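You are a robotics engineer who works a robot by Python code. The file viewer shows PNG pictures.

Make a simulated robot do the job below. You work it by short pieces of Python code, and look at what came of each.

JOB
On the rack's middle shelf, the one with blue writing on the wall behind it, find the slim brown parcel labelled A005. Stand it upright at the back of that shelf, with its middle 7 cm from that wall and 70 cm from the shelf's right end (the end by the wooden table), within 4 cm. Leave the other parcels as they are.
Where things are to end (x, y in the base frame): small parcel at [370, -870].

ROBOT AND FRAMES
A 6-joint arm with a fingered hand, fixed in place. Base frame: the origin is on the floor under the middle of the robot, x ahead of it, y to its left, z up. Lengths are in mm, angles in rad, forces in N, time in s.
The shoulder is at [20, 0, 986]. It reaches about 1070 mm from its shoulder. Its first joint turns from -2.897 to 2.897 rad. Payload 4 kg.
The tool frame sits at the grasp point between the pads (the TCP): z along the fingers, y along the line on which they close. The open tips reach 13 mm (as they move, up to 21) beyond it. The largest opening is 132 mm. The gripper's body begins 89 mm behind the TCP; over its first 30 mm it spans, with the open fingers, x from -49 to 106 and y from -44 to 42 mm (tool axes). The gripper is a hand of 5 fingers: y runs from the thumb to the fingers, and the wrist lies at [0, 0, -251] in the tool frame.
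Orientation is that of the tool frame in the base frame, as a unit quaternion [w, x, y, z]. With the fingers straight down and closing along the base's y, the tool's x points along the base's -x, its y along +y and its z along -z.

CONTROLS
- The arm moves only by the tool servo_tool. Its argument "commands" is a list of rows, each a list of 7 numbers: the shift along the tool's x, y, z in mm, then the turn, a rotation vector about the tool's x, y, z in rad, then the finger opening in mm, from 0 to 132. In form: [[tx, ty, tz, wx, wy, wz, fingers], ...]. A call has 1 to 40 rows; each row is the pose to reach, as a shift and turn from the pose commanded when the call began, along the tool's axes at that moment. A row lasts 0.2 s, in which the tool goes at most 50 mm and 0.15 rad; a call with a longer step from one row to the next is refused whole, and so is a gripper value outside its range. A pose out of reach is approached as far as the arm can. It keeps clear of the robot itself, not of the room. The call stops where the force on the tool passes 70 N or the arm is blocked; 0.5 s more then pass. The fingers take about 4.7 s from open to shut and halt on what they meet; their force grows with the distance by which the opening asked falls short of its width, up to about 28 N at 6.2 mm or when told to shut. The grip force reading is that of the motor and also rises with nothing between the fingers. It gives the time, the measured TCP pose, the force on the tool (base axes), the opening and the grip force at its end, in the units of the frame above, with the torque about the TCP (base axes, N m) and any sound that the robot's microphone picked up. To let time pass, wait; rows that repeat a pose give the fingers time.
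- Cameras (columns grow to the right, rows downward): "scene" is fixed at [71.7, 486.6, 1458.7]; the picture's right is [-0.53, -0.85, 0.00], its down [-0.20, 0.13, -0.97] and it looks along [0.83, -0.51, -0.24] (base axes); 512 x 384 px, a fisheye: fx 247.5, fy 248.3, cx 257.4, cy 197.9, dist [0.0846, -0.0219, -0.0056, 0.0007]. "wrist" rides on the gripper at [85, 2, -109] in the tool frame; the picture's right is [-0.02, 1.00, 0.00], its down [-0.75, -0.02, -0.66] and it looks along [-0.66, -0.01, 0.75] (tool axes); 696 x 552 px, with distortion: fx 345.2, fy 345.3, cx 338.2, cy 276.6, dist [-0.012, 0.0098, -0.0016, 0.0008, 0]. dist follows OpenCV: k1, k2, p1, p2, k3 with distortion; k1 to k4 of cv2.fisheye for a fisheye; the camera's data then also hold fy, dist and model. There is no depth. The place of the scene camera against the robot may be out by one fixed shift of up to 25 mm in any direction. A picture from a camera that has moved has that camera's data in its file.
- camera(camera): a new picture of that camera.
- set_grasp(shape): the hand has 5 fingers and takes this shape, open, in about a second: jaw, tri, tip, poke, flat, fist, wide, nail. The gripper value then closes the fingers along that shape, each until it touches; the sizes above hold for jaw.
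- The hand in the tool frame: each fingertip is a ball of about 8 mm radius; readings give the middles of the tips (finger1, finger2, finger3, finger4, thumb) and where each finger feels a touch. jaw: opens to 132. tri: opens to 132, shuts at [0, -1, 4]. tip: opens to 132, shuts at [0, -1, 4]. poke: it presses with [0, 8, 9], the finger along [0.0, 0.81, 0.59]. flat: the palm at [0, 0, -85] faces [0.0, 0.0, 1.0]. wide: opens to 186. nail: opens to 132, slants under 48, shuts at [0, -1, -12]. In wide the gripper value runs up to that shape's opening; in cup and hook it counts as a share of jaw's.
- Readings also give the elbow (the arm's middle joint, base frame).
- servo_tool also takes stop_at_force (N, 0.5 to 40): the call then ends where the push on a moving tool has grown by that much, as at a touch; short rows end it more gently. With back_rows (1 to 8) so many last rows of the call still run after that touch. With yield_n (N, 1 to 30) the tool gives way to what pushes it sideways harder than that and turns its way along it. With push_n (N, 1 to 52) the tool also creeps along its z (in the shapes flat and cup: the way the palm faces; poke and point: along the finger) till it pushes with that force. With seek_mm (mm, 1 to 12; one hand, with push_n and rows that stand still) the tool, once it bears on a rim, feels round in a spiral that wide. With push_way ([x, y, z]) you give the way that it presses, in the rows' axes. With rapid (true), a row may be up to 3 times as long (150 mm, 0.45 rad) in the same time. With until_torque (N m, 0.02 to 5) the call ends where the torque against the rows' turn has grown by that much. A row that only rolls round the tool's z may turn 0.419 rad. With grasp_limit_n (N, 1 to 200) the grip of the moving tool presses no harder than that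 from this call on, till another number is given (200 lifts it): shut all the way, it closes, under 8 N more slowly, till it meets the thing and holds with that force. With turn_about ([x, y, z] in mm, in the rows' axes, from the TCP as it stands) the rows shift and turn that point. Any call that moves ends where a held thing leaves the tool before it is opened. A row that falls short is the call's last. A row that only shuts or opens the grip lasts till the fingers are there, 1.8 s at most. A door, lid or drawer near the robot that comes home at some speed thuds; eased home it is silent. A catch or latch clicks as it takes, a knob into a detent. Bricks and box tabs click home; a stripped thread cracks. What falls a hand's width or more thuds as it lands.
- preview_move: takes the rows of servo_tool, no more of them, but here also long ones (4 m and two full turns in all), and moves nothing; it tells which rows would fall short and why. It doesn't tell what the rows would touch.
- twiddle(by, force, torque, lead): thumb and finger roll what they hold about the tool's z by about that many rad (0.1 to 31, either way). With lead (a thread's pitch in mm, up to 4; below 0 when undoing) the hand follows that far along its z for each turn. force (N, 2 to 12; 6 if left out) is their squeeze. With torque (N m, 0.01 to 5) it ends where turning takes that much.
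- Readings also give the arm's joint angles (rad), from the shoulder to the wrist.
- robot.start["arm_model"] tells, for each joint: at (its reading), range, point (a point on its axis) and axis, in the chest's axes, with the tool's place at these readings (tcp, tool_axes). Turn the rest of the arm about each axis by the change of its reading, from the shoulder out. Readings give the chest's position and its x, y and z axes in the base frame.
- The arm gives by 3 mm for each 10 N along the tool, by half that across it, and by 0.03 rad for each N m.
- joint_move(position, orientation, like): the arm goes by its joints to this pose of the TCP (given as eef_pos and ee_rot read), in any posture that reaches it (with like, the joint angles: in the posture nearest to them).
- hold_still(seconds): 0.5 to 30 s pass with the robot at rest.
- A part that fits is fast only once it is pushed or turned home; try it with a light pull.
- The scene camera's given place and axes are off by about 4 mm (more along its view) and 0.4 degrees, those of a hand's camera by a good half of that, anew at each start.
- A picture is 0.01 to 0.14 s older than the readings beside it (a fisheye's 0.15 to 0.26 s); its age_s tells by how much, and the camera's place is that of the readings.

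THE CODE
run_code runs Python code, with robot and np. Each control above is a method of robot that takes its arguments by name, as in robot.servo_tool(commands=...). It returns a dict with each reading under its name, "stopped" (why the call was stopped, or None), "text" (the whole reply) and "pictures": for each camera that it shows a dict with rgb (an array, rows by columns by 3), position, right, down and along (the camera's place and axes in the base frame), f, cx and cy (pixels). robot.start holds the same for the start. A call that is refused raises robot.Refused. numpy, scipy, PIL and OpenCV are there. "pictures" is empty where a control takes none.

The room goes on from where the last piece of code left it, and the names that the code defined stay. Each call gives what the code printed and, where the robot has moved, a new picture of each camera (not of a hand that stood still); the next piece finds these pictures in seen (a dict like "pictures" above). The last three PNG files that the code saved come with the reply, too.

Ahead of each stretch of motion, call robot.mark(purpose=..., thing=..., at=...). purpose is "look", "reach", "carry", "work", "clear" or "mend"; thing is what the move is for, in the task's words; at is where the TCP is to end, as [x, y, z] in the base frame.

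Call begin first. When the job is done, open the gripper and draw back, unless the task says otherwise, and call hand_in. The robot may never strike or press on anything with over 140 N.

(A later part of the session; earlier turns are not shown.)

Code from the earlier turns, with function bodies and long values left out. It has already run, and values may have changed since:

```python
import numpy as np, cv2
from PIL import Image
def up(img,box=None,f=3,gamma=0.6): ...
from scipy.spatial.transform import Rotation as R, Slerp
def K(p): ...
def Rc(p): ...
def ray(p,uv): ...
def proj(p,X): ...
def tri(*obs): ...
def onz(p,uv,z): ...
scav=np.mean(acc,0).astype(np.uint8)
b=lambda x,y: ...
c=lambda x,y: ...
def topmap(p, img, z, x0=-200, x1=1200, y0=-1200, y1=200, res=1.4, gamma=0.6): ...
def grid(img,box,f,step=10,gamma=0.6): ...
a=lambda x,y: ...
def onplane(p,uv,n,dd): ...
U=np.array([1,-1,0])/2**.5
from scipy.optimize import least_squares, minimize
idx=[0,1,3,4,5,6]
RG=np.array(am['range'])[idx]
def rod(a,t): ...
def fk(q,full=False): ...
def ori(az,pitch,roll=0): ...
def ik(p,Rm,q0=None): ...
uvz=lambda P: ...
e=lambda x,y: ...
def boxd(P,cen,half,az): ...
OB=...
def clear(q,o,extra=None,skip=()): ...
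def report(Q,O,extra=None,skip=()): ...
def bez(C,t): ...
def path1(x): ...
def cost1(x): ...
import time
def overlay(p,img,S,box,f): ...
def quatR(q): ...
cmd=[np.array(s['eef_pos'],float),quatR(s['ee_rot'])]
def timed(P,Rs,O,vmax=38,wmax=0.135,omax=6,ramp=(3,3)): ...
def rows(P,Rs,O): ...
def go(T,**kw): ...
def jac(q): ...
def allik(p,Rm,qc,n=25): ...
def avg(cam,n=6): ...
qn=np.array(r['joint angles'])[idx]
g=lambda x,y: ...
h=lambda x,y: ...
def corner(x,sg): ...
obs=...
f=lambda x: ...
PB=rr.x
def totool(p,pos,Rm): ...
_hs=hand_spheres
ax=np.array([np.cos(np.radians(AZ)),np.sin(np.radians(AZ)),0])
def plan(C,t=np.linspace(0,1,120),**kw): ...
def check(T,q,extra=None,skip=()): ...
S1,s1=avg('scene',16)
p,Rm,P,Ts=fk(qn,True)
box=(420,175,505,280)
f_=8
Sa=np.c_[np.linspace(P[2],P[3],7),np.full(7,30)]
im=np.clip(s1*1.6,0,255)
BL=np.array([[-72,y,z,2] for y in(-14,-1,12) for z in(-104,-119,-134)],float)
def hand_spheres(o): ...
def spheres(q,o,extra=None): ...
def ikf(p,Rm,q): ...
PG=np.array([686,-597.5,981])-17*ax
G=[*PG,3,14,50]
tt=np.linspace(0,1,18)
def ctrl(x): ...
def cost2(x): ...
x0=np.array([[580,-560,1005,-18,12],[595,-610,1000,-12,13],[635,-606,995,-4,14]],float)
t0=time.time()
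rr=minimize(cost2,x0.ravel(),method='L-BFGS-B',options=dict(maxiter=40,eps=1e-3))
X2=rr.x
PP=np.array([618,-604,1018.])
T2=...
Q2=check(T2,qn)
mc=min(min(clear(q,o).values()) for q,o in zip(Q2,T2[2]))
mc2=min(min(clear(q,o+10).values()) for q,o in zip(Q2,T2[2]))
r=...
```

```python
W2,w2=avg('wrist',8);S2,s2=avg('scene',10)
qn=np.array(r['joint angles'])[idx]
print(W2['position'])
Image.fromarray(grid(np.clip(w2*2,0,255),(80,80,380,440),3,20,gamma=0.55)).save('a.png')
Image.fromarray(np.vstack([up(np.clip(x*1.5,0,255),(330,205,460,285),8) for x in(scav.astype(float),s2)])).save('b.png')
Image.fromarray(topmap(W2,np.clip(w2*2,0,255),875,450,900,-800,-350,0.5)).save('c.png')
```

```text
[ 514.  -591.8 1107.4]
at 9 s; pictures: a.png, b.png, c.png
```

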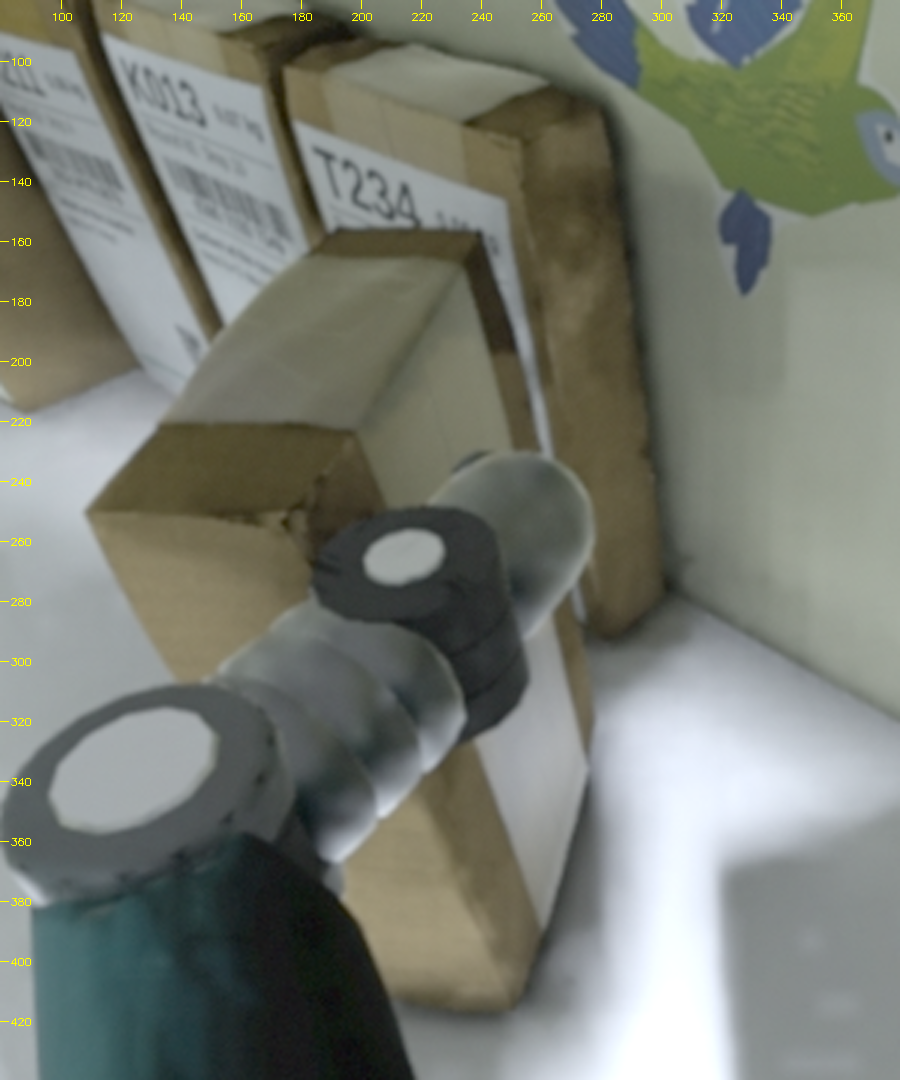

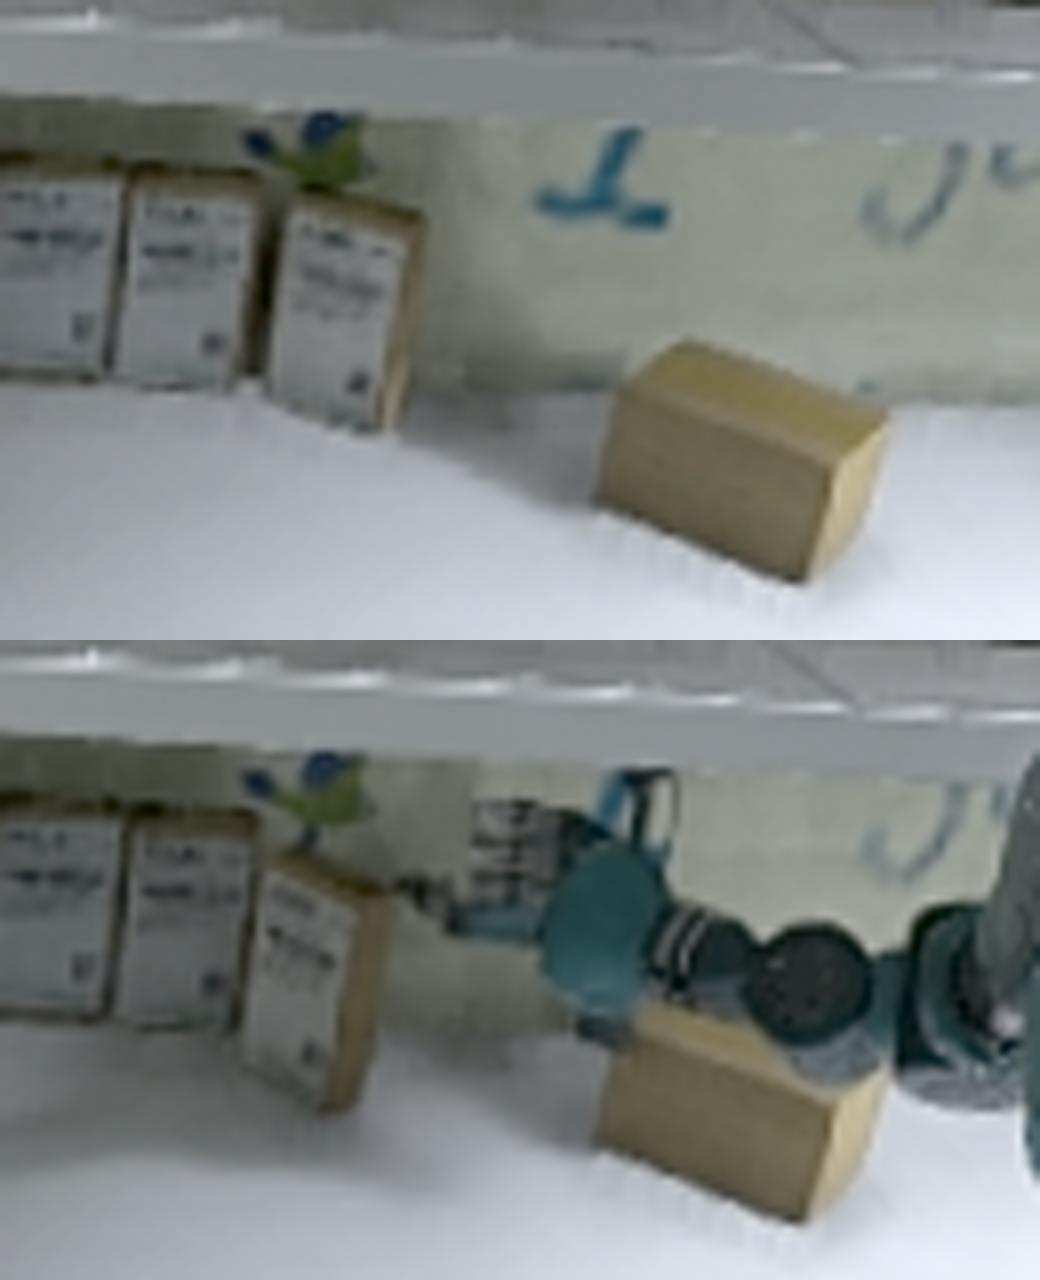

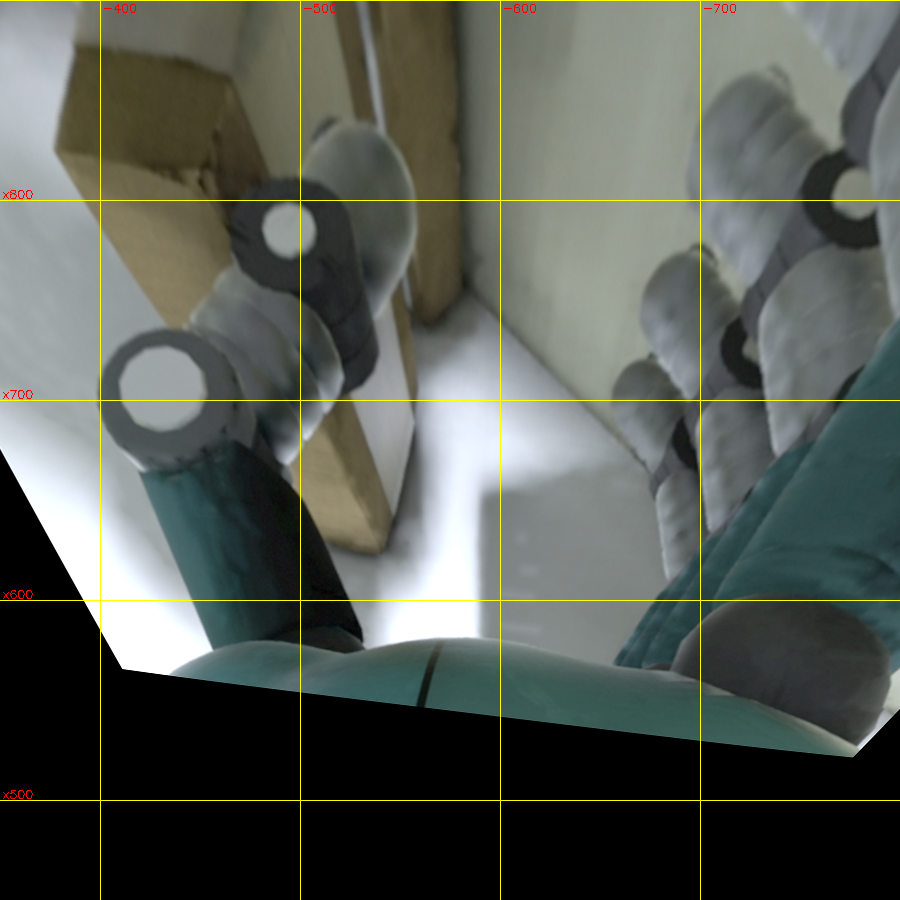

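```python
g2=lambda x,y:(80+(x+.5)/3-.5,80+(y+.5)/3-.5)
k2=lambda x,y:(330+(x+.5)/8-.5,205+(y-640+.5)/8-.5)
obs2=[(W2,(-1,1,1),g2(86,512)),(W2,(-1,-1,1),g2(300,512)),(W2,(1,1,1),g2(337,227)),(W2,(1,-1,1),g2(480,232)),(W2,(-1,-1,0),g2(516,1010)),(W2,(1,-1,0),g2(596,715)),
(S2,(-1,1,0),k2(320,1112)),(S2,(1,1,0),k2(238,1045)),(S2,(-1,1,1),k2(362,897))]
f=lambda x:np.concatenate([proj(p,corner([*x,*PB[3:]],sg))-uv for p,sg,uv in obs2])
rr=least_squares(f,[668,-535,-14]);print(rr.x,rr.fun.round(1))
f=lambda x:np.concatenate([proj(p,corner([*x[7:],*x[3:7]],sg))-uv for p,sg,uv in obs2]+[proj(p,corner(x[:7],sg))-uv for p,sg,uv in obs])
rr=least_squares(f,[*PB,668,-535,-14]);print(rr.x,rr.fun.round(1))
PB2=np.r_[rr.x[7:],rr.x[3:7]]
for sg in [(1,1,0),(1,-1,0),(-1,1,0),(-1,-1,0)]:print(sg,corner(PB2,sg))
AZ=PB2[2];ax=np.array([np.cos(np.radians(AZ)),np.sin(np.radians(AZ)),0])
OB['slim']=(np.array([*PB2[:2],948.5]),np.array([43,14.5,73.5]),AZ)
print(clear(qn,47.5))
PG=np.array([*PB2[:2],972])-12*ax
for pi in(6,10,14):
    for back in(0,65):
        q,er=ik(PG-back*ax,ori(AZ,pi),qn);report([q],[56])
```

```text
[ 667.722 -535.575  -11.497] [ 0.3 -1.5 -0.4  1.5 -0.9 -1.6  1.1 -2.3  0.4 -0.1 -1.   1.7  2.5  2.   1.2  3.2  2.   0.8]
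[ 687.187 -598.088    9.246   84.838   29.186  147.225  874.19   668.334 -535.298  -11.615] [ 0.4 -1.3 -0.4  1.8 -0.8 -1.1  1.2 -1.8  0.1 -0.7 -1.1  1.3  2.3  2.   1.1  3.2  1.8  0.9 -0.6  0.3 -0.6  1.   1.3 -0.3 -0.1  1.2  1.1 -0.6  0.1
 -1.5 -1.8 -0.7 -0.5 -0.3  0.2 -0.8  1.4  0.5  0.8  0.6  1.9  0.4]
(1, 1, 0) [ 712.823 -529.544  874.19 ]
(1, -1, 0) [ 706.947 -558.133  874.19 ]
(-1, 1, 0) [ 629.721 -512.464  874.19 ]
(-1, -1, 0) [ 623.845 -541.053  874.19 ]
{'lower': np.float64(73.81834416049662), 'upper': np.float64(30.134543148887218), 'wall': np.float64(51.40986959557446), 'box': np.float64(17.80855687123858), 'row': np.float64(98.62412536041609), 'slim': np.float64(14.57849606302376), 'col': np.float64(107.59913607223262)}
[ 657. -533.  972.] az -12 pit 6 [ 1.    0.93  1.55 -0.95 -0.51  0.87] 56 {'lower': 33, 'upper': 35, 'wall': 72, 'box': 72, 'row': 67, 'slim': 11}
[ 593. -520.  972.] az -12 pit 6 [ 1.09  0.87  1.74 -1.08 -0.51  0.7 ] 56 {'lower': 33, 'upper': 57, 'box': 57, 'slim': 23}
[ 657. -533.  972.] az -12 pit 10 [ 0.99  0.89  1.55 -0.88 -0.43  0.93] 56 {'lower': 41, 'upper': 25, 'wall': 70, 'box': 72, 'row': 65, 'slim': 11}
[ 593. -520.  972.] az -12 pit 10 [ 1.08  0.83  1.74 -1.   -0.45  0.77] 56 {'lower': 41, 'upper': 49, 'box': 57, 'slim': 21}
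[ 657. -533.  972.] az -12 pit 14 [ 0.98  0.86  1.54 -0.81 -0.36  0.98] 56 {'lower': 48, 'upper': 15, 'wall': 68, 'box': 73, 'row': 62, 'slim': 11}
[ 593. -520.  972.] az -12 pit 14 [ 1.07  0.8   1.73 -0.92 -0.38  0.83] 56 {'lower': 48, 'upper': 39, 'box': 57, 'slim': 19}
at 9 s; pictures: none, as the robot has not moved
```

```python
PP=PG-60*ax+[0,0,2]
T2=plan([[*cmd[0],-7,3,50],[575,-598,1020,-9,3,54],[555,-514,982,AZ,7,60],[*PP,AZ,8,60]],vmax=22,wmax=0.06,omax=5.6,ramp=(1,2));Q2=check(T2,qn)
mc=min(min(clear(q,o).values()) for q,o in zip(Q2,T2[2]));print(mc)
if mc>13:
    robot.mark(purpose='reach',thing='slim brown parcel A005',at=PP.round(0).tolist())
    r=go(T2)
```

```text
[ 604. -599. 1017.] az -8 pit 3 [ 1.15  0.97  1.35 -1.11 -0.32  0.92] 51 {'lower': 73, 'upper': 31, 'wall': 63, 'box': 18, 'slim': 14}
[ 589. -585. 1012.] az -9 pit 4 [ 1.16  0.93  1.46 -1.11 -0.35  0.86] 54 {'lower': 69, 'upper': 37, 'wall': 84, 'box': 15, 'slim': 16}
[ 579. -567. 1004.] az -10 pit 5 [ 1.16  0.89  1.57 -1.12 -0.38  0.8 ] 56 {'lower': 62, 'upper': 44, 'box': 14, 'slim': 25}
[ 574. -548.  995.] az -10 pit 6 [ 1.15  0.87  1.66 -1.11 -0.42  0.75] 57 {'lower': 55, 'upper': 51, 'box': 27, 'slim': 33}
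[ 577. -529.  984.] az -11 pit 7 [ 1.12  0.85  1.73 -1.09 -0.45  0.72] 59 {'lower': 47, 'upper': 56, 'box': 45, 'slim': 35}
[ 589. -521.  976.] az -12 pit 8 [ 1.09  0.85  1.74 -1.05 -0.48  0.73] 60 {'lower': 40, 'upper': 54, 'box': 55, 'slim': 27}
[ 598. -521.  974.] az -12 pit 8 [ 1.08  0.85  1.72 -1.03 -0.48  0.75] 60 {'lower': 39, 'upper': 51, 'box': 56, 'slim': 20}
max err 0.0 det [-2.9 -2.9 -2.8 -2.7 -2.5 -2.5 -2.5]
14.084777629008908
clock: 10.8
eef_pos: [596.1, -519.6, 972.6]
ee_rot: [0.064, 0.751, -0.077, 0.653]
contact_force: [0.7, 0.7, 0.1]
moment: [-0.03, 0.0, -0.02]
opening: 59.2
grasp_force: 0.0
shape: jaw
fingertips: [[34.6, 37.7, 4.5], [12.3, 37.8, 5.0], [-12.4, 37.6, 4.8], [-35.0, 39.1, 5.1], [0.8, -40.0, 3.2]]
joint angles: [1.082, 0.855, 0.0, 1.726, -1.037, -0.476, 0.747]
elbow: [194.0, -327.2, 1254.1]
joints allow a turn about the tool's z of: [2.269, -3.665]
chest position: [-0.6, -0.3, 986.0]
chest axes: [[1.0, 0.0, 0.0], [0.0, 1.0, 0.0], [0.0, 0.0, 1.0]]
at 11 s; pictures: scene, wrist
```

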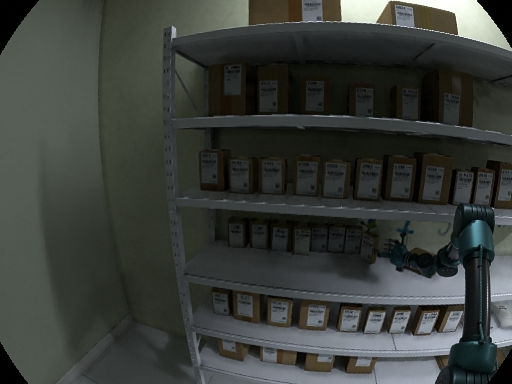

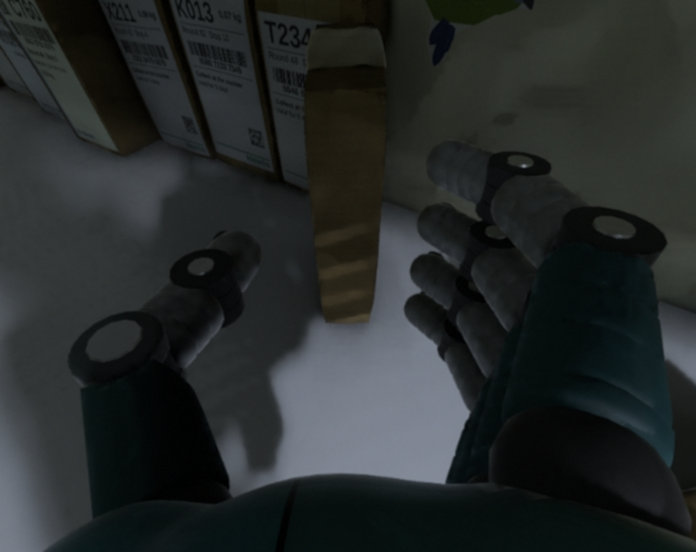

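```python
W3,w3=avg('wrist',4);qn=np.array(r['joint angles'])[idx]
def drawbox(p,img,x,box,f):
    o=up(np.clip(img*2,0,255),box,f).copy()
    import itertools
    cs=list(itertools.product((-1,1),(-1,1),(0,1)))
    for a_,b_ in itertools.combinations(cs,2):
        if sum(i!=j for i,j in zip(a_,b_))==1:
            uv=(proj(p,np.linspace(corner(x,a_),corner(x,b_),8))-box[:2]+.5)*f
            cv2.polylines(o,[uv.astype(np.int32)],False,(255,60,60),1)
    return o
Image.fromarray(drawbox(W3,w3,PB2,(230,0,480,350),3)).save('a.png')
T3=plan([[*cmd[0],AZ,8,60],[*PG,AZ,8,46]],vmax=20,ramp=(1,2));Q3=check(T3,qn)
```

```text
[ 608. -523.  974.] az -12 pit 8 [ 1.06  0.86  1.7  -1.01 -0.48  0.78] 58 {'lower': 38, 'upper': 47, 'box': 58, 'slim': 13}
[ 623. -526.  973.] az -12 pit 8 [ 1.04  0.87  1.65 -0.98 -0.48  0.82] 54 {'lower': 38, 'upper': 40, 'box': 63, 'slim': 10}
[ 638. -529.  973.] az -12 pit 8 [ 1.02  0.89  1.61 -0.95 -0.48  0.86] 50 {'lower': 37, 'upper': 35, 'wall': 88, 'box': 71, 'row': 83, 'slim': 8}
[ 650. -532.  972.] az -12 pit 8 [ 1.    0.9   1.57 -0.92 -0.47  0.89] 47 {'lower': 37, 'upper': 31, 'wall': 79, 'box': 72, 'row': 71, 'slim': 7}
[ 657. -533.  972.] az -12 pit 8 [ 0.99  0.91  1.55 -0.91 -0.47  0.9 ] 46 {'lower': 37, 'upper': 30, 'wall': 74, 'box': 72, 'row': 65, 'slim': 6}
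max err 0.0 det [-2.6 -2.6 -2.7 -2.7 -2.8]
at 11 s; pictures: a.png
```

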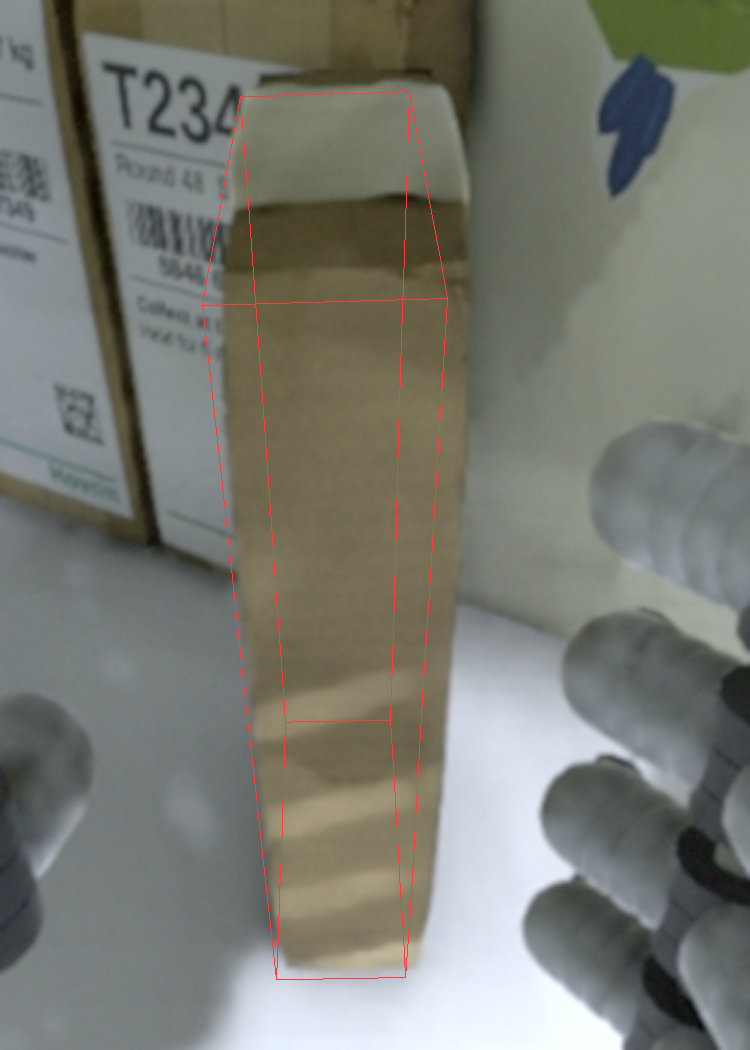

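```python
PG2=PG+2.5*ori(AZ,8)[:,1]+2*ax
T3=plan([[*cmd[0],AZ,8,60],[*PG2,AZ,8,48]],vmax=20,ramp=(1,2))
T3=(np.r_[T3[0],T3[0][-1:]],np.r_[T3[1],T3[1][-1:]],np.r_[T3[2],0])
robot.mark(purpose='reach',thing='slim brown parcel A005',at=PG2.round(0).tolist())
r=go(T3,grasp_limit_n=15)
```

```text
clock: 13.9
eef_pos: [658.3, -536.6, 971.5]
ee_rot: [0.064, 0.751, -0.077, 0.653]
contact_force: [0.9, 0.0, -0.5]
moment: [-0.02, 0.02, 0.01]
opening: 29.2
grasp_force: 15.1
shape: jaw
fingertips: [[34.8, 21.3, 4.8], [11.7, 21.7, 5.3], [-11.6, 22.6, 5.3], [-35.2, 22.4, 5.3], [-0.1, -24.3, 2.7]]
touch: [[34.8, 15.2, 4.2], [10.9, 15.5, 5.2], [-12.1, 16.2, 5.2], [-34.8, 16.4, 4.8], [-0.3, -16.8, 3.2]]
joint angles: [0.995, 0.915, 0.0, 1.536, -0.911, -0.461, 0.913]
elbow: [229.9, -324.8, 1230.7]
joints allow a turn about the tool's z of: [2.094, -3.84]
chest position: [-0.6, -0.3, 986.0]
chest axes: [[1.0, 0.0, 0.0], [0.0, 1.0, 0.0], [0.0, 0.0, 1.0]]
at 14 s; pictures: scene, wrist
```

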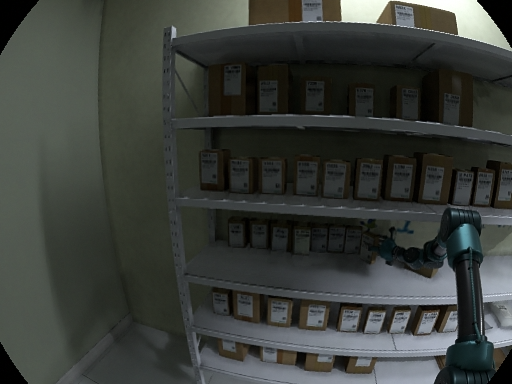

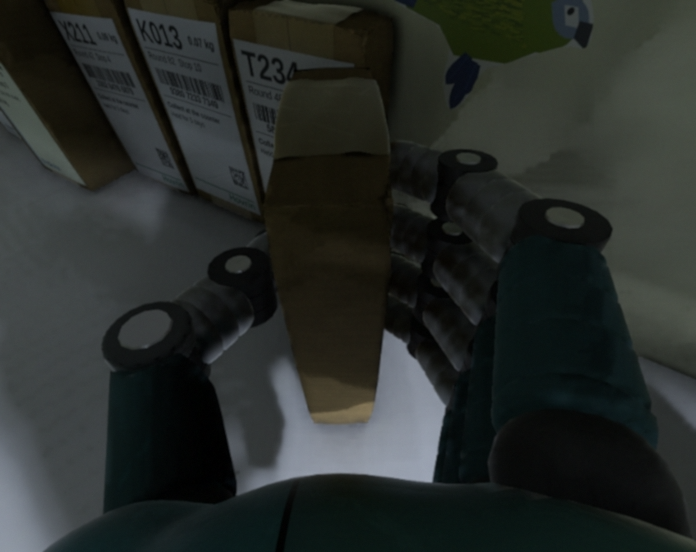

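```python
W4,w4=avg('wrist',6);qn=np.array(r['joint angles'])[idx];pg=np.array(r['eef_pos']);Rg=quatR(r['ee_rot'])
g3=lambda x,y:(230+(x+.5)/3-.5,(y+.5)/3-.5)
print('near bottom',onz(W4,(311,423),875.5),onz(W4,(373,422),875.5),tri((W4,(311,423)),(W3,g3(285,966))),tri((W4,(373,422)),(W3,g3(420,967))))
PC=np.array([670,-538,AZ,85,31,149,875.]);Image.fromarray(drawbox(W4,w4,PC,(200,40,460,450),3)).save('a.png')
EX=np.array([[*(Rg.T@(corner(PC,(i,j,k))-pg)),1] for i in(-1,0,1) for j in(-1,1) for k in(0,0.3,1)])
OB.pop('slim')
TG=np.array([370,-870.])
for az in(-18,-22,-26,-30):
    a_=np.radians(az);q,er=ik(np.array([*(TG-11.5*np.array([np.cos(a_),np.sin(a_)])),972]),ori(az,8),qn);report([q],[30],EX);print(round(er,1),np.linalg.det(jac(q)),uvz(fk(q,True)[2][3:5]))
print(uvz([onz(S2,(510,292),875),onplane(S2,(510,215),U,550)]))
```

```text
near bottom [ 628.5 -512.2  875.5] [ 622.  -545.6  875.5] (array([ 624.1, -513.4,  887.8]), [0.8, 0.8]) (array([ 619.6, -543.7,  883.8]), [0.8, 0.8])
[ 358. -852.  971.] az -21 pit 8 [ 1.53  1.45  0.24 -1.15  0.09  1.46] 30 {'lower': -2, 'wall': 38, 'box': 66}
21.2 -2.6656112939793833e-05 [[ 551. -484. 1010.]
 [ 628. -450. 1006.]]
[ 359. -862.  972.] az -23 pit 8 [ 1.53  1.45  0.24 -1.12  0.09  1.47] 30 {'lower': -1, 'wall': 30, 'box': 72}
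5.9 -5.309268319992207e-08 [[ 555. -480. 1011.]
 [ 633. -449. 1007.]]
[ 360. -865.  972.] az -26 pit 8 [ 1.51  1.3   0.59 -1.04 -0.02  1.29] 30 {'lower': -1, 'wall': 27, 'box': 72}
0.0 -1.4440963863181102 [[ 552. -466. 1020.]
 [ 631. -438. 1007.]]
[ 360. -864.  972.] az -30 pit 8 [ 1.5   1.21  0.8  -0.97 -0.11  1.21] 30 {'lower': -1, 'wall': 28, 'box': 68}
0.0 -2.1843683378806875 [[ 547. -445. 1028.]
 [ 625. -421. 1007.]]
[[ 557. -570.  875.]
 [ 550. -410. 1233.]]
at 14 s; pictures: a.png
```

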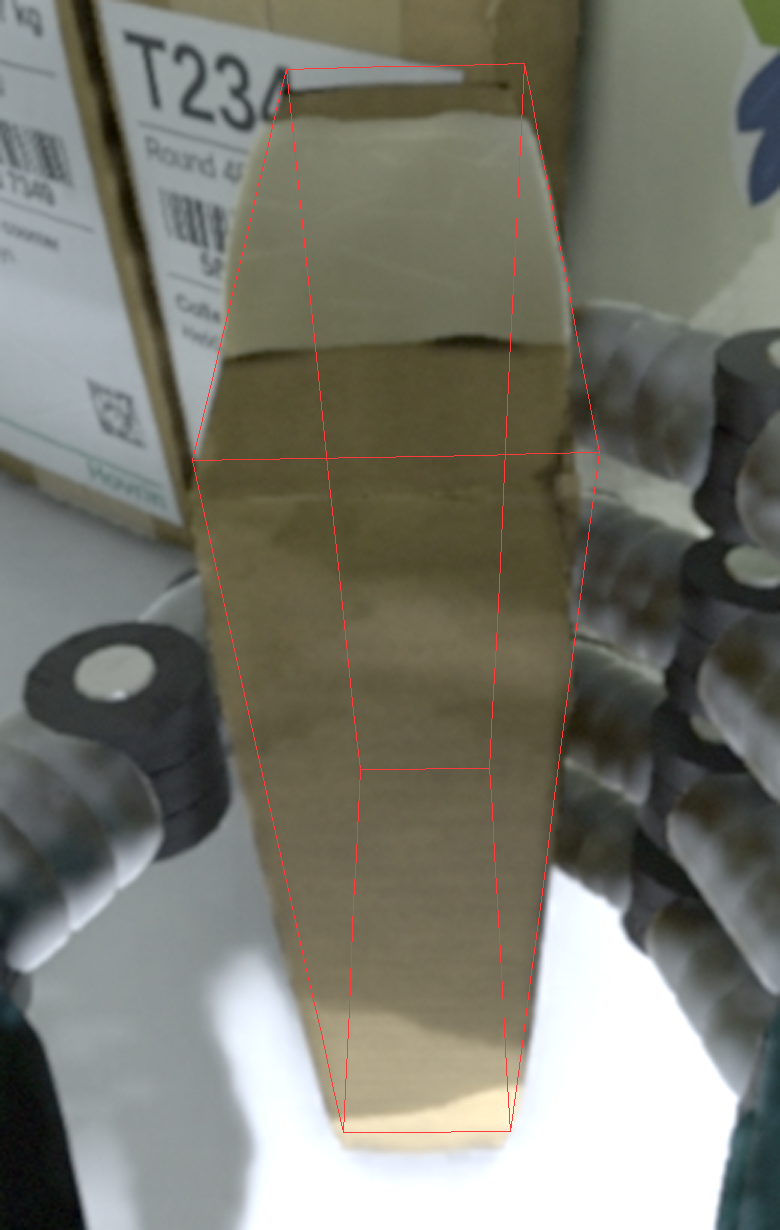

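```python
PC=np.array([667,-537.5,AZ,86,32,148,875.])
EX=np.array([[*(Rg.T@(corner(PC,(i,j,k))-pg)),0] for i in(-1,-.5,0,.5,1) for j in(-1,1) for k in(0,0.3,1)])
cin=Rg.T@(corner(PC,(0,0,.5))-pg)
AZF=-29;PF=np.array([370,-870,875+74])-ori(AZF,8)@cin;print(cin,PF)
tt=np.linspace(0,1,30)
def carry(x,t):
    C=np.vstack([[*cmd[0][:2],AZ],x.reshape(-1,3),[*PF[:2],AZF]]);B=bez(C,t)
    return B
def cost3(x):
    B=carry(x,tt);q=qn.copy();D=np.diff(B,axis=0)*[1,1,4]
    cst=29*((D/200)**2).sum()+29**3*((np.diff(D,axis=0)/200)**2).sum()*0.01
    for b_ in B[1:-1]:
        q=ikf(np.array([*b_[:2],998]),ori(b_[2],8),q);cl=clear(q,30,EX)
        for k,m in(('upper',25),('box',45),('col',60)):cst+=0.02*max(0,m-cl[k])**2
        cst+=300*(np.maximum(0,RG[:,0]+0.15-q)**2+np.maximum(0,q-RG[:,1]+0.15)**2).sum()
    return cst
x0=np.array([[500,-500,-18],[200,-450,-35],[180,-750,-40],[280,-830,-33]],float)
t0=time.time();rr=minimize(cost3,x0.ravel(),method='L-BFGS-B',options=dict(maxiter=40,eps=1e-3));print(rr.fun,time.time()-t0);X3=rr.x;print(X3.reshape(-1,3))
B=carry(X3,np.linspace(0,1,1500));sl=np.r_[0,np.cumsum(np.linalg.norm(np.diff(B[:,:2],axis=0),axis=1))]
zz=cmd[0][2]+14*np.sqrt(1-(1-np.minimum(1,sl/14))**2)+12*np.minimum(1,sl/120)
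zz-=(zz[-1]-(PF[2]+9))*(1-np.minimum(1,(sl[-1]-sl)/90))**2
T4=timed(np.c_[B[:,:2],zz],[ori(a_,8) for a_ in B[:,2]],np.zeros(len(B)),vmax=32,ramp=(3,3))
Q4=check((T4[0],T4[1],T4[2]+30),qn,EX)
print(robot.preview_move(commands=rows(*T4))['text'])
```

```text
[-21.071  -0.751  11.756] [ 362.019 -866.434  971.502]
14.941697576892096 31.446370601654053
[[ 496.571 -537.713  -19.258]
 [ 271.771 -410.685  -23.616]
 [ 150.881 -605.342  -35.598]
 [ 267.945 -768.997  -31.257]]
[ 655. -536.  981.] az -12 pit 8 [ 1.    0.9   1.55 -0.9  -0.46  0.92] 30 {'lower': 7, 'upper': 26, 'wall': 56, 'box': 69, 'row': 32}
[ 640. -535.  988.] az -12 pit 8 [ 1.02  0.87  1.6  -0.92 -0.47  0.9 ] 30 {'lower': 15, 'upper': 27, 'wall': 68, 'box': 68, 'row': 48}
[ 613. -533.  991.] az -14 pit 8 [ 1.05  0.83  1.68 -0.95 -0.49  0.85] 30 {'lower': 17, 'upper': 35, 'wall': 88, 'box': 59, 'row': 76}
[ 582. -529.  994.] az -15 pit 8 [ 1.09  0.8   1.77 -0.99 -0.51  0.78] 30 {'lower': 21, 'upper': 49, 'box': 56}
[ 550. -525.  997.] az -16 pit 8 [ 1.14  0.76  1.86 -1.03 -0.52  0.72] 30 {'lower': 24, 'upper': 65, 'box': 59}
[ 519. -520.  998.] az -17 pit 8 [ 1.18  0.74  1.94 -1.08 -0.52  0.65] 30 {'lower': 25, 'upper': 64, 'box': 64}
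[ 488. -516.  998.] az -18 pit 8 [ 1.24  0.72  2.01 -1.13 -0.52  0.57] 30 {'lower': 25, 'upper': 64, 'box': 69}
[ 456. -514.  998.] az -20 pit 8 [ 1.3   0.71  2.08 -1.18 -0.51  0.5 ] 30 {'lower': 25, 'upper': 64, 'box': 72}
[ 425. -513.  998.] az -21 pit 8 [ 1.36  0.7   2.14 -1.23 -0.49  0.43] 30 {'lower': 25, 'upper': 64, 'box': 74}
[ 393. -515.  998.] az -22 pit 8 [ 1.42  0.69  2.19 -1.27 -0.47  0.37] 30 {'lower': 25, 'upper': 64, 'box': 73}
[ 362. -521.  998.] az -24 pit 8 [ 1.49  0.69  2.22 -1.3  -0.43  0.33] 30 {'lower': 25, 'upper': 65, 'box': 67}
[ 332. -531.  998.] az -25 pit 8 [ 1.56  0.69  2.22 -1.32 -0.4   0.31] 30 {'lower': 25, 'upper': 68, 'box': 56}
[ 304. -546.  998.] az -26 pit 8 [ 1.62  0.7   2.2  -1.32 -0.36  0.32] 30 {'lower': 25, 'upper': 71, 'box': 44}
[ 281. -568.  998.] az -28 pit 8 [ 1.66  0.71  2.16 -1.31 -0.34  0.35] 30 {'lower': 25, 'upper': 71, 'box': 46}
[ 265. -595.  998.] az -29 pit 8 [ 1.68  0.73  2.08 -1.3  -0.32  0.41] 30 {'lower': 25, 'upper': 69, 'box': 48}
[ 256. -625.  998.] az -30 pit 8 [ 1.69  0.75  1.98 -1.27 -0.31  0.48] 30 {'lower': 25, 'upper': 65, 'box': 54}
[ 253. -656.  998.] az -31 pit 8 [ 1.68  0.78  1.88 -1.24 -0.3   0.56] 30 {'lower': 25, 'upper': 64, 'box': 56}
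[ 257. -688.  998.] az -31 pit 8 [ 1.67  0.82  1.76 -1.2  -0.29  0.65] 30 {'lower': 25, 'upper': 64, 'box': 53}
[ 265. -718.  998.] az -31 pit 8 [ 1.65  0.86  1.64 -1.17 -0.27  0.73] 30 {'lower': 25, 'upper': 64, 'box': 45}
[ 277. -748.  998.] az -31 pit 8 [ 1.62  0.9   1.52 -1.13 -0.26  0.82] 30 {'lower': 25, 'upper': 64, 'box': 45}
[ 291. -776.  998.] az -31 pit 8 [ 1.6   0.95  1.38 -1.09 -0.23  0.9 ] 30 {'lower': 25, 'upper': 64, 'box': 60}
[ 308. -802.  998.] az -30 pit 8 [ 1.57  1.    1.24 -1.06 -0.2   0.99] 30 {'lower': 25, 'upper': 64, 'box': 65}
[ 327. -827.  995.] az -30 pit 8 [ 1.54  1.07  1.08 -1.03 -0.17  1.08] 30 {'lower': 22, 'upper': 67, 'wall': 80, 'box': 65}
[ 345. -848.  989.] az -29 pit 8 [ 1.52  1.14  0.92 -1.   -0.13  1.16] 30 {'lower': 16, 'upper': 73, 'wall': 54, 'box': 69}
[ 356. -860.  984.] az -29 pit 8 [ 1.5   1.2   0.8  -0.99 -0.1   1.21] 30 {'lower': 11, 'upper': 78, 'wall': 36, 'box': 71}
[ 362. -866.  981.] az -29 pit 8 [ 1.5   1.23  0.74 -0.98 -0.08  1.24] 30 {'lower': 7, 'upper': 81, 'wall': 28, 'box': 73}
max err 0.0 det [-2.8 -2.7 -2.6 -2.4 -2.3 -2.1 -2.  -1.8 -1.7 -1.7 -1.6 -1.6 -1.7 -1.8 -2.  -2.2 -2.4 -2.6 -2.8 -2.9 -3.  -2.9 -2.8 -2.5 -2.2 -2. ]
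every row is in reach
fingertips at the last pose, as now bent (base frame): [[361.0, -890.0, 1014.0], [358.0, -889.0, 991.0], [355.0, -887.0, 968.0], [352.0, -886.0, 945.0], [377.0, -847.0, 980.0]]
at 14 s; pictures: scene, wrist
```

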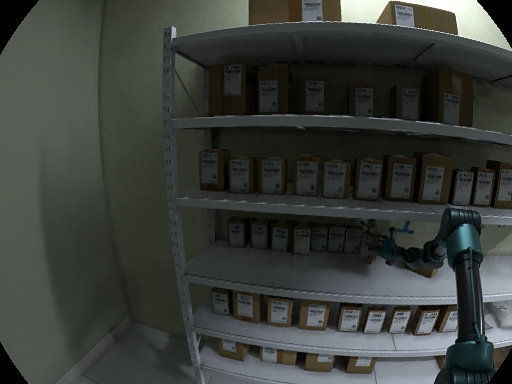

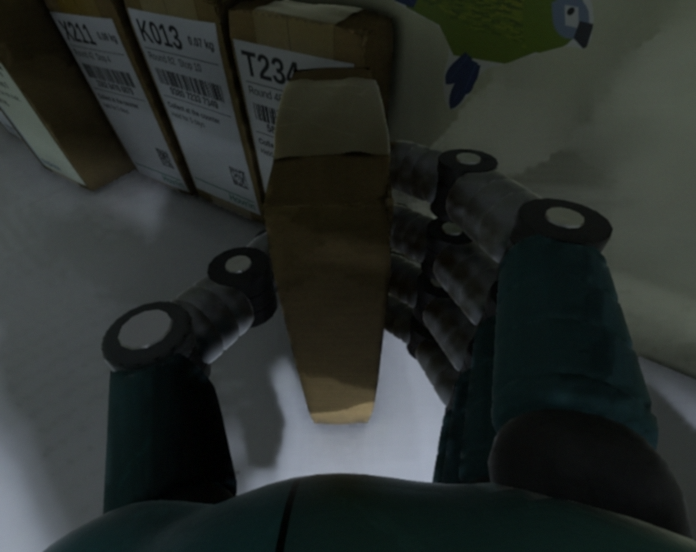

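```python
robot.mark(purpose='carry',thing='slim brown parcel A005',at=PF.round(0).tolist())
r=go(T4)
```

```text
clock: 19.6
eef_pos: [362.4, -867.0, 979.1]
ee_rot: [0.166, 0.732, -0.188, 0.634]
contact_force: [0.7, 0.9, -0.5]
moment: [0.0, 0.02, -0.01]
opening: 29.1
grasp_force: 14.8
shape: jaw
fingertips: [[34.9, 20.6, 5.2], [11.7, 21.7, 5.3], [-11.6, 22.6, 5.3], [-35.2, 22.4, 5.3], [-0.1, -24.3, 2.7]]
touch: [[35.0, 15.4, 5.0], [11.3, 15.4, 5.1], [-12.2, 16.2, 5.1], [-35.5, 16.5, 4.8], [-0.5, -16.8, 3.4]]
joint angles: [1.497, 1.23, 0.0, 0.73, -0.981, -0.073, 1.243]
elbow: [52.7, -441.9, 1101.5]
joints allow a turn about the tool's z of: [1.745, -4.189]
chest position: [-0.6, -0.3, 986.0]
chest axes: [[1.0, 0.0, 0.0], [0.0, 1.0, 0.0], [0.0, 0.0, 1.0]]
at 20 s; pictures: scene, wrist
```

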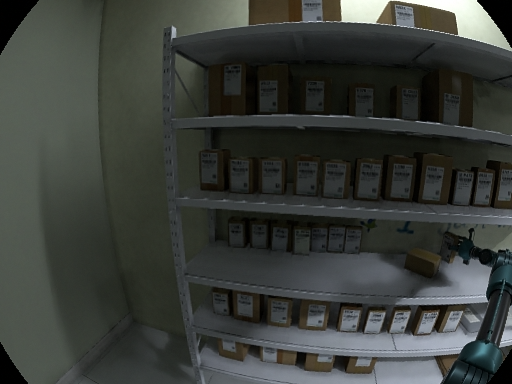

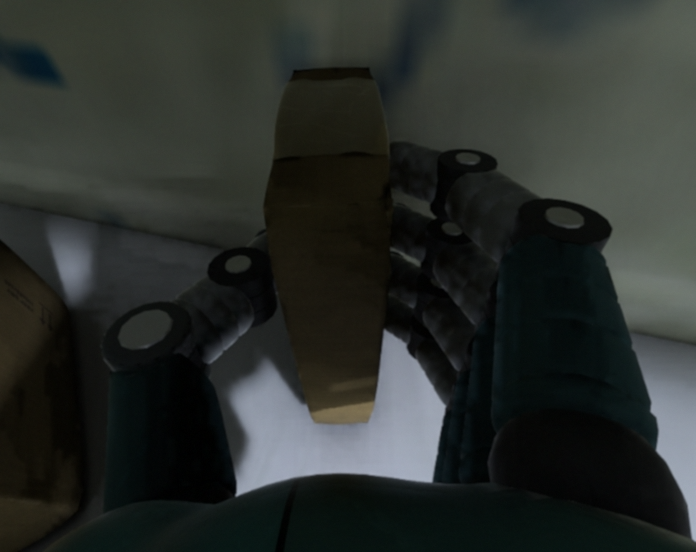

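```python
W5=seen['wrist']
print('wall u',uvz([onz(W5,uv,875) for uv in[(10,203),(130,228),(205,245),(660,336)]]),'target',uvz([370,-870,875]))
zs=[977.5,974.5,972.5,971,970]
T5=(np.array([[*PF[:2],z] for z in zs]),np.array([ori(AZF,8)]*len(zs)),np.zeros(len(zs)))
robot.mark(purpose='carry',thing='slim brown parcel A005',at=PF.round(0).tolist())
r=go(T5,stop_at_force=3)
```

```text
wall u [[ 950.    1.  875.]
 [ 949. -137.  875.]
 [ 948. -215.  875.]
 [ 948. -554.  875.]] target [[ 877. -354.  875.]]
clock: 21.3
eef_pos: [361.7, -865.9, 972.1]
ee_rot: [0.165, 0.732, -0.188, 0.634]
contact_force: [0.7, 0.4, 0.3]
moment: [0.01, -0.04, 0.0]
opening: 29.1
grasp_force: 15.1
shape: jaw
fingertips: [[34.9, 20.6, 5.2], [11.7, 21.7, 5.3], [-11.6, 22.6, 5.3], [-35.2, 22.4, 5.3], [-0.1, -24.3, 2.7]]
touch: [[34.6, 15.6, 4.8], [11.3, 16.0, 5.5], [-11.9, 15.5, 4.8], [-35.0, 15.9, 4.7], [-0.1, -17.4, 3.6]]
joint angles: [1.497, 1.239, 0.0, 0.735, -0.981, -0.082, 1.232]
elbow: [52.4, -440.7, 1095.6]
joints allow a turn about the tool's z of: [1.745, -4.189]
chest position: [-0.6, -0.3, 986.0]
chest axes: [[1.0, 0.0, 0.0], [0.0, 1.0, 0.0], [0.0, 0.0, 1.0]]
stopped in row 5: the force on the tool changed by as much as was asked; the commanded pose now lies on the row's line, as far along as the tool got
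at 21 s; pictures: scene, wrist
```

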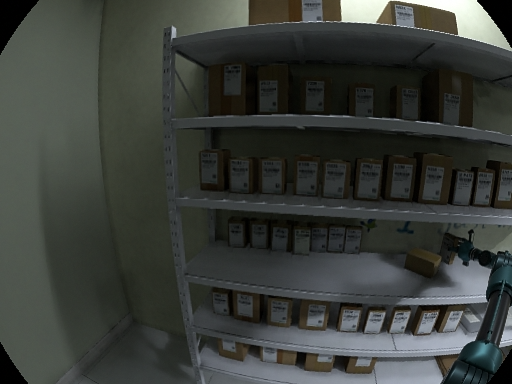

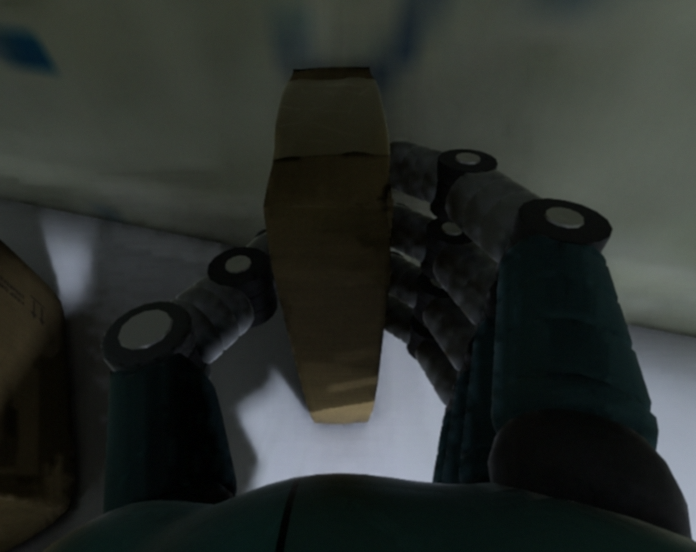

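```python
qn=np.array(r['joint angles'])[idx]
af=np.array([np.cos(np.radians(AZF)),np.sin(np.radians(AZF)),0])
OB['slim']=(np.array([370,-870,949.]),np.array([43,16,74]),AZF)
PE=cmd[0]-170*af+[0,0,22]
T6=plan([[*cmd[0],AZF,8,58],[*(cmd[0]-80*af+[0,0,2]),AZF,8,76],[*PE,AZF,8,80]],vmax=30,ramp=(2,2))
T6=(np.r_[[cmd[0]],T6[0]],np.r_[[cmd[1]],T6[1]],np.r_[58,T6[2]])
Q6=check(T6,qn)
mc=min(min(clear(q,o).values()) for q,o in zip(Q6,T6[2]));print(mc)
if mc>8:
    robot.mark(purpose='clear',thing='slim brown parcel A005',at=PE.round(0).tolist())
    r=go(T6)
```

```text
[ 362. -866.  972.] az -29 pit 8 [ 1.5   1.23  0.75 -0.98 -0.09  1.23] 58 {'lower': 37, 'upper': 89, 'wall': 52, 'box': 64, 'slim': 11}
[ 353. -861.  972.] az -29 pit 8 [ 1.51  1.21  0.8  -1.   -0.1   1.2 ] 60 {'lower': 37, 'upper': 89, 'wall': 62, 'box': 63, 'slim': 12}
[ 334. -851.  974.] az -29 pit 8 [ 1.54  1.17  0.89 -1.03 -0.12  1.15] 64 {'lower': 38, 'upper': 88, 'wall': 82, 'box': 60, 'slim': 14}
[ 311. -838.  976.] az -29 pit 8 [ 1.57  1.13  0.99 -1.06 -0.14  1.09] 69 {'lower': 40, 'upper': 86, 'box': 61, 'slim': 20}
[ 287. -825.  979.] az -29 pit 8 [ 1.61  1.1   1.08 -1.1  -0.14  1.03] 73 {'lower': 44, 'upper': 83, 'box': 69, 'slim': 40}
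[ 264. -812.  983.] az -29 pit 8 [ 1.64  1.06  1.16 -1.14 -0.14  0.98] 76 {'lower': 48, 'upper': 79, 'box': 78, 'slim': 64}
[ 241. -799.  988.] az -29 pit 8 [ 1.68  1.03  1.22 -1.17 -0.13  0.94] 78 {'lower': 52, 'upper': 74, 'slim': 89}
[ 222. -789.  992.] az -29 pit 8 [ 1.71  1.01  1.27 -1.2  -0.13  0.91] 79 {'lower': 56, 'upper': 70}
[ 213. -783.  994.] az -29 pit 8 [ 1.73  1.    1.29 -1.21 -0.12  0.9 ] 80 {'lower': 59, 'upper': 68}
max err 0.0 det [-2.  -2.1 -2.4 -2.6 -2.7 -2.8 -2.9 -2.9 -2.9]
11.317645489223153
clock: 24.8
eef_pos: [212.9, -782.4, 993.0]
ee_rot: [0.163, 0.728, -0.189, 0.639]
contact_force: [0.1, 0.0, 0.2]
moment: [0.04, 0.05, -0.02]
opening: 78.3
grasp_force: 0.1
shape: jaw
fingertips: [[35.6, 47.7, 5.4], [11.8, 48.0, 4.6], [-12.1, 48.5, 6.1], [-34.4, 47.3, 4.9], [0.3, -49.5, 2.8]]
joint angles: [1.726, 1.002, 0.0, 1.29, -1.218, -0.126, 0.901]
elbow: [-42.2, -399.3, 1199.0]
joints allow a turn about the tool's z of: [2.094, -3.84]
chest position: [-0.6, -0.3, 986.0]
chest axes: [[1.0, 0.0, 0.0], [0.0, 1.0, 0.0], [0.0, 0.0, 1.0]]
at 25 s; pictures: scene, wrist
```

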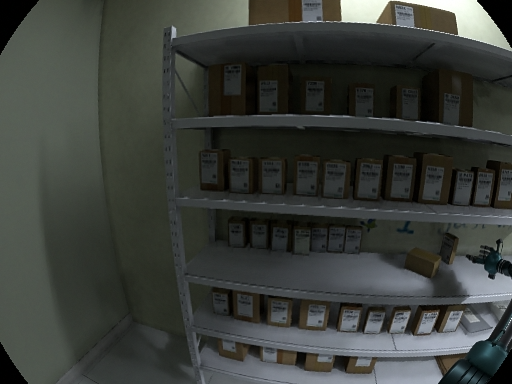

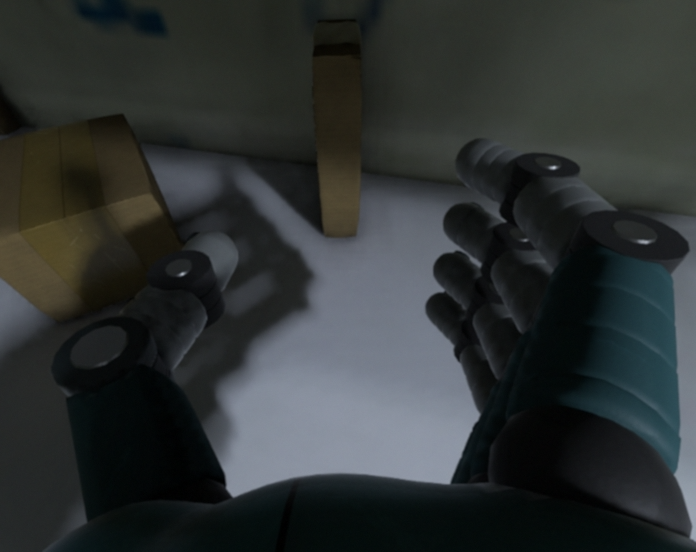

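```python
W6,w6=avg('wrist',4);S6,s6=avg('scene',8)
e1,e2=onz(W6,(324,236),875),onz(W6,(357,236),875);cen=(e1+e2)/2+43*af
print(e1,e2,'centre',cen,'from wall',949-cen@U)
Image.fromarray(drawbox(W6,w6,[370,-870,AZF,86,31,148,875],(230,0,480,280),3)).save('a.png')
Image.fromarray(np.vstack([up(np.clip(x*1.4,0,255),(190,140,512,340),3) for x in(scav.astype(float),s6)])).save('b.png')
```

```text
[ 348.1 -840.5  875. ] [ 332.3 -867.1  875. ] centre [ 377.809 -874.647  875.   ] from wall 63.38025033791462
at 25 s; pictures: a.png, b.png
```

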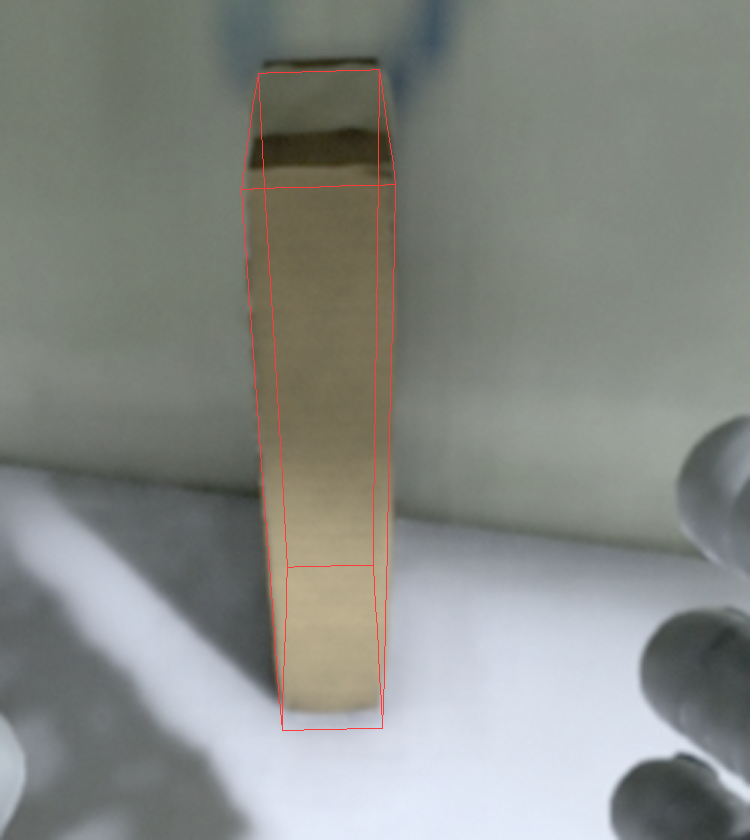

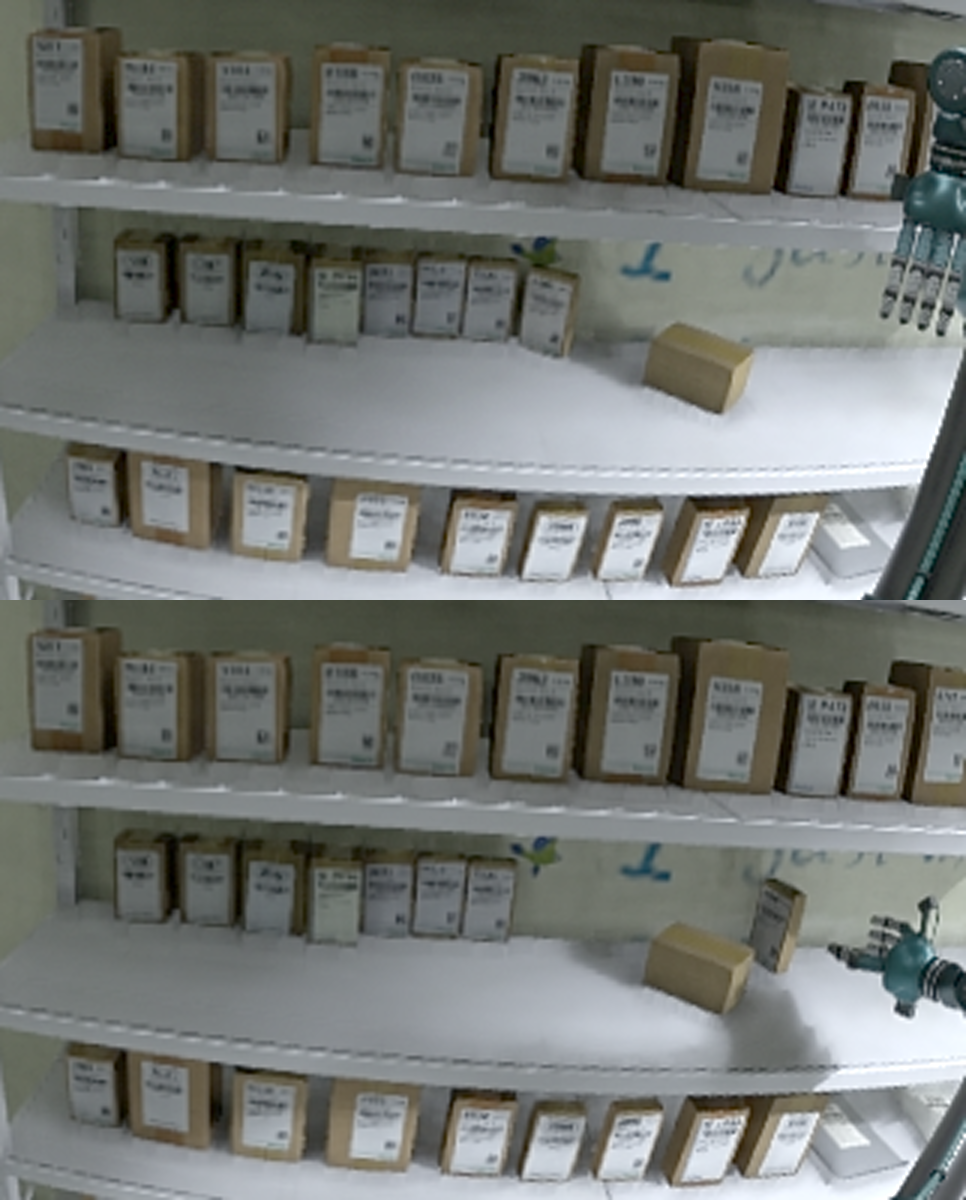

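Request:
hand_in()

```text
Handed in.
```

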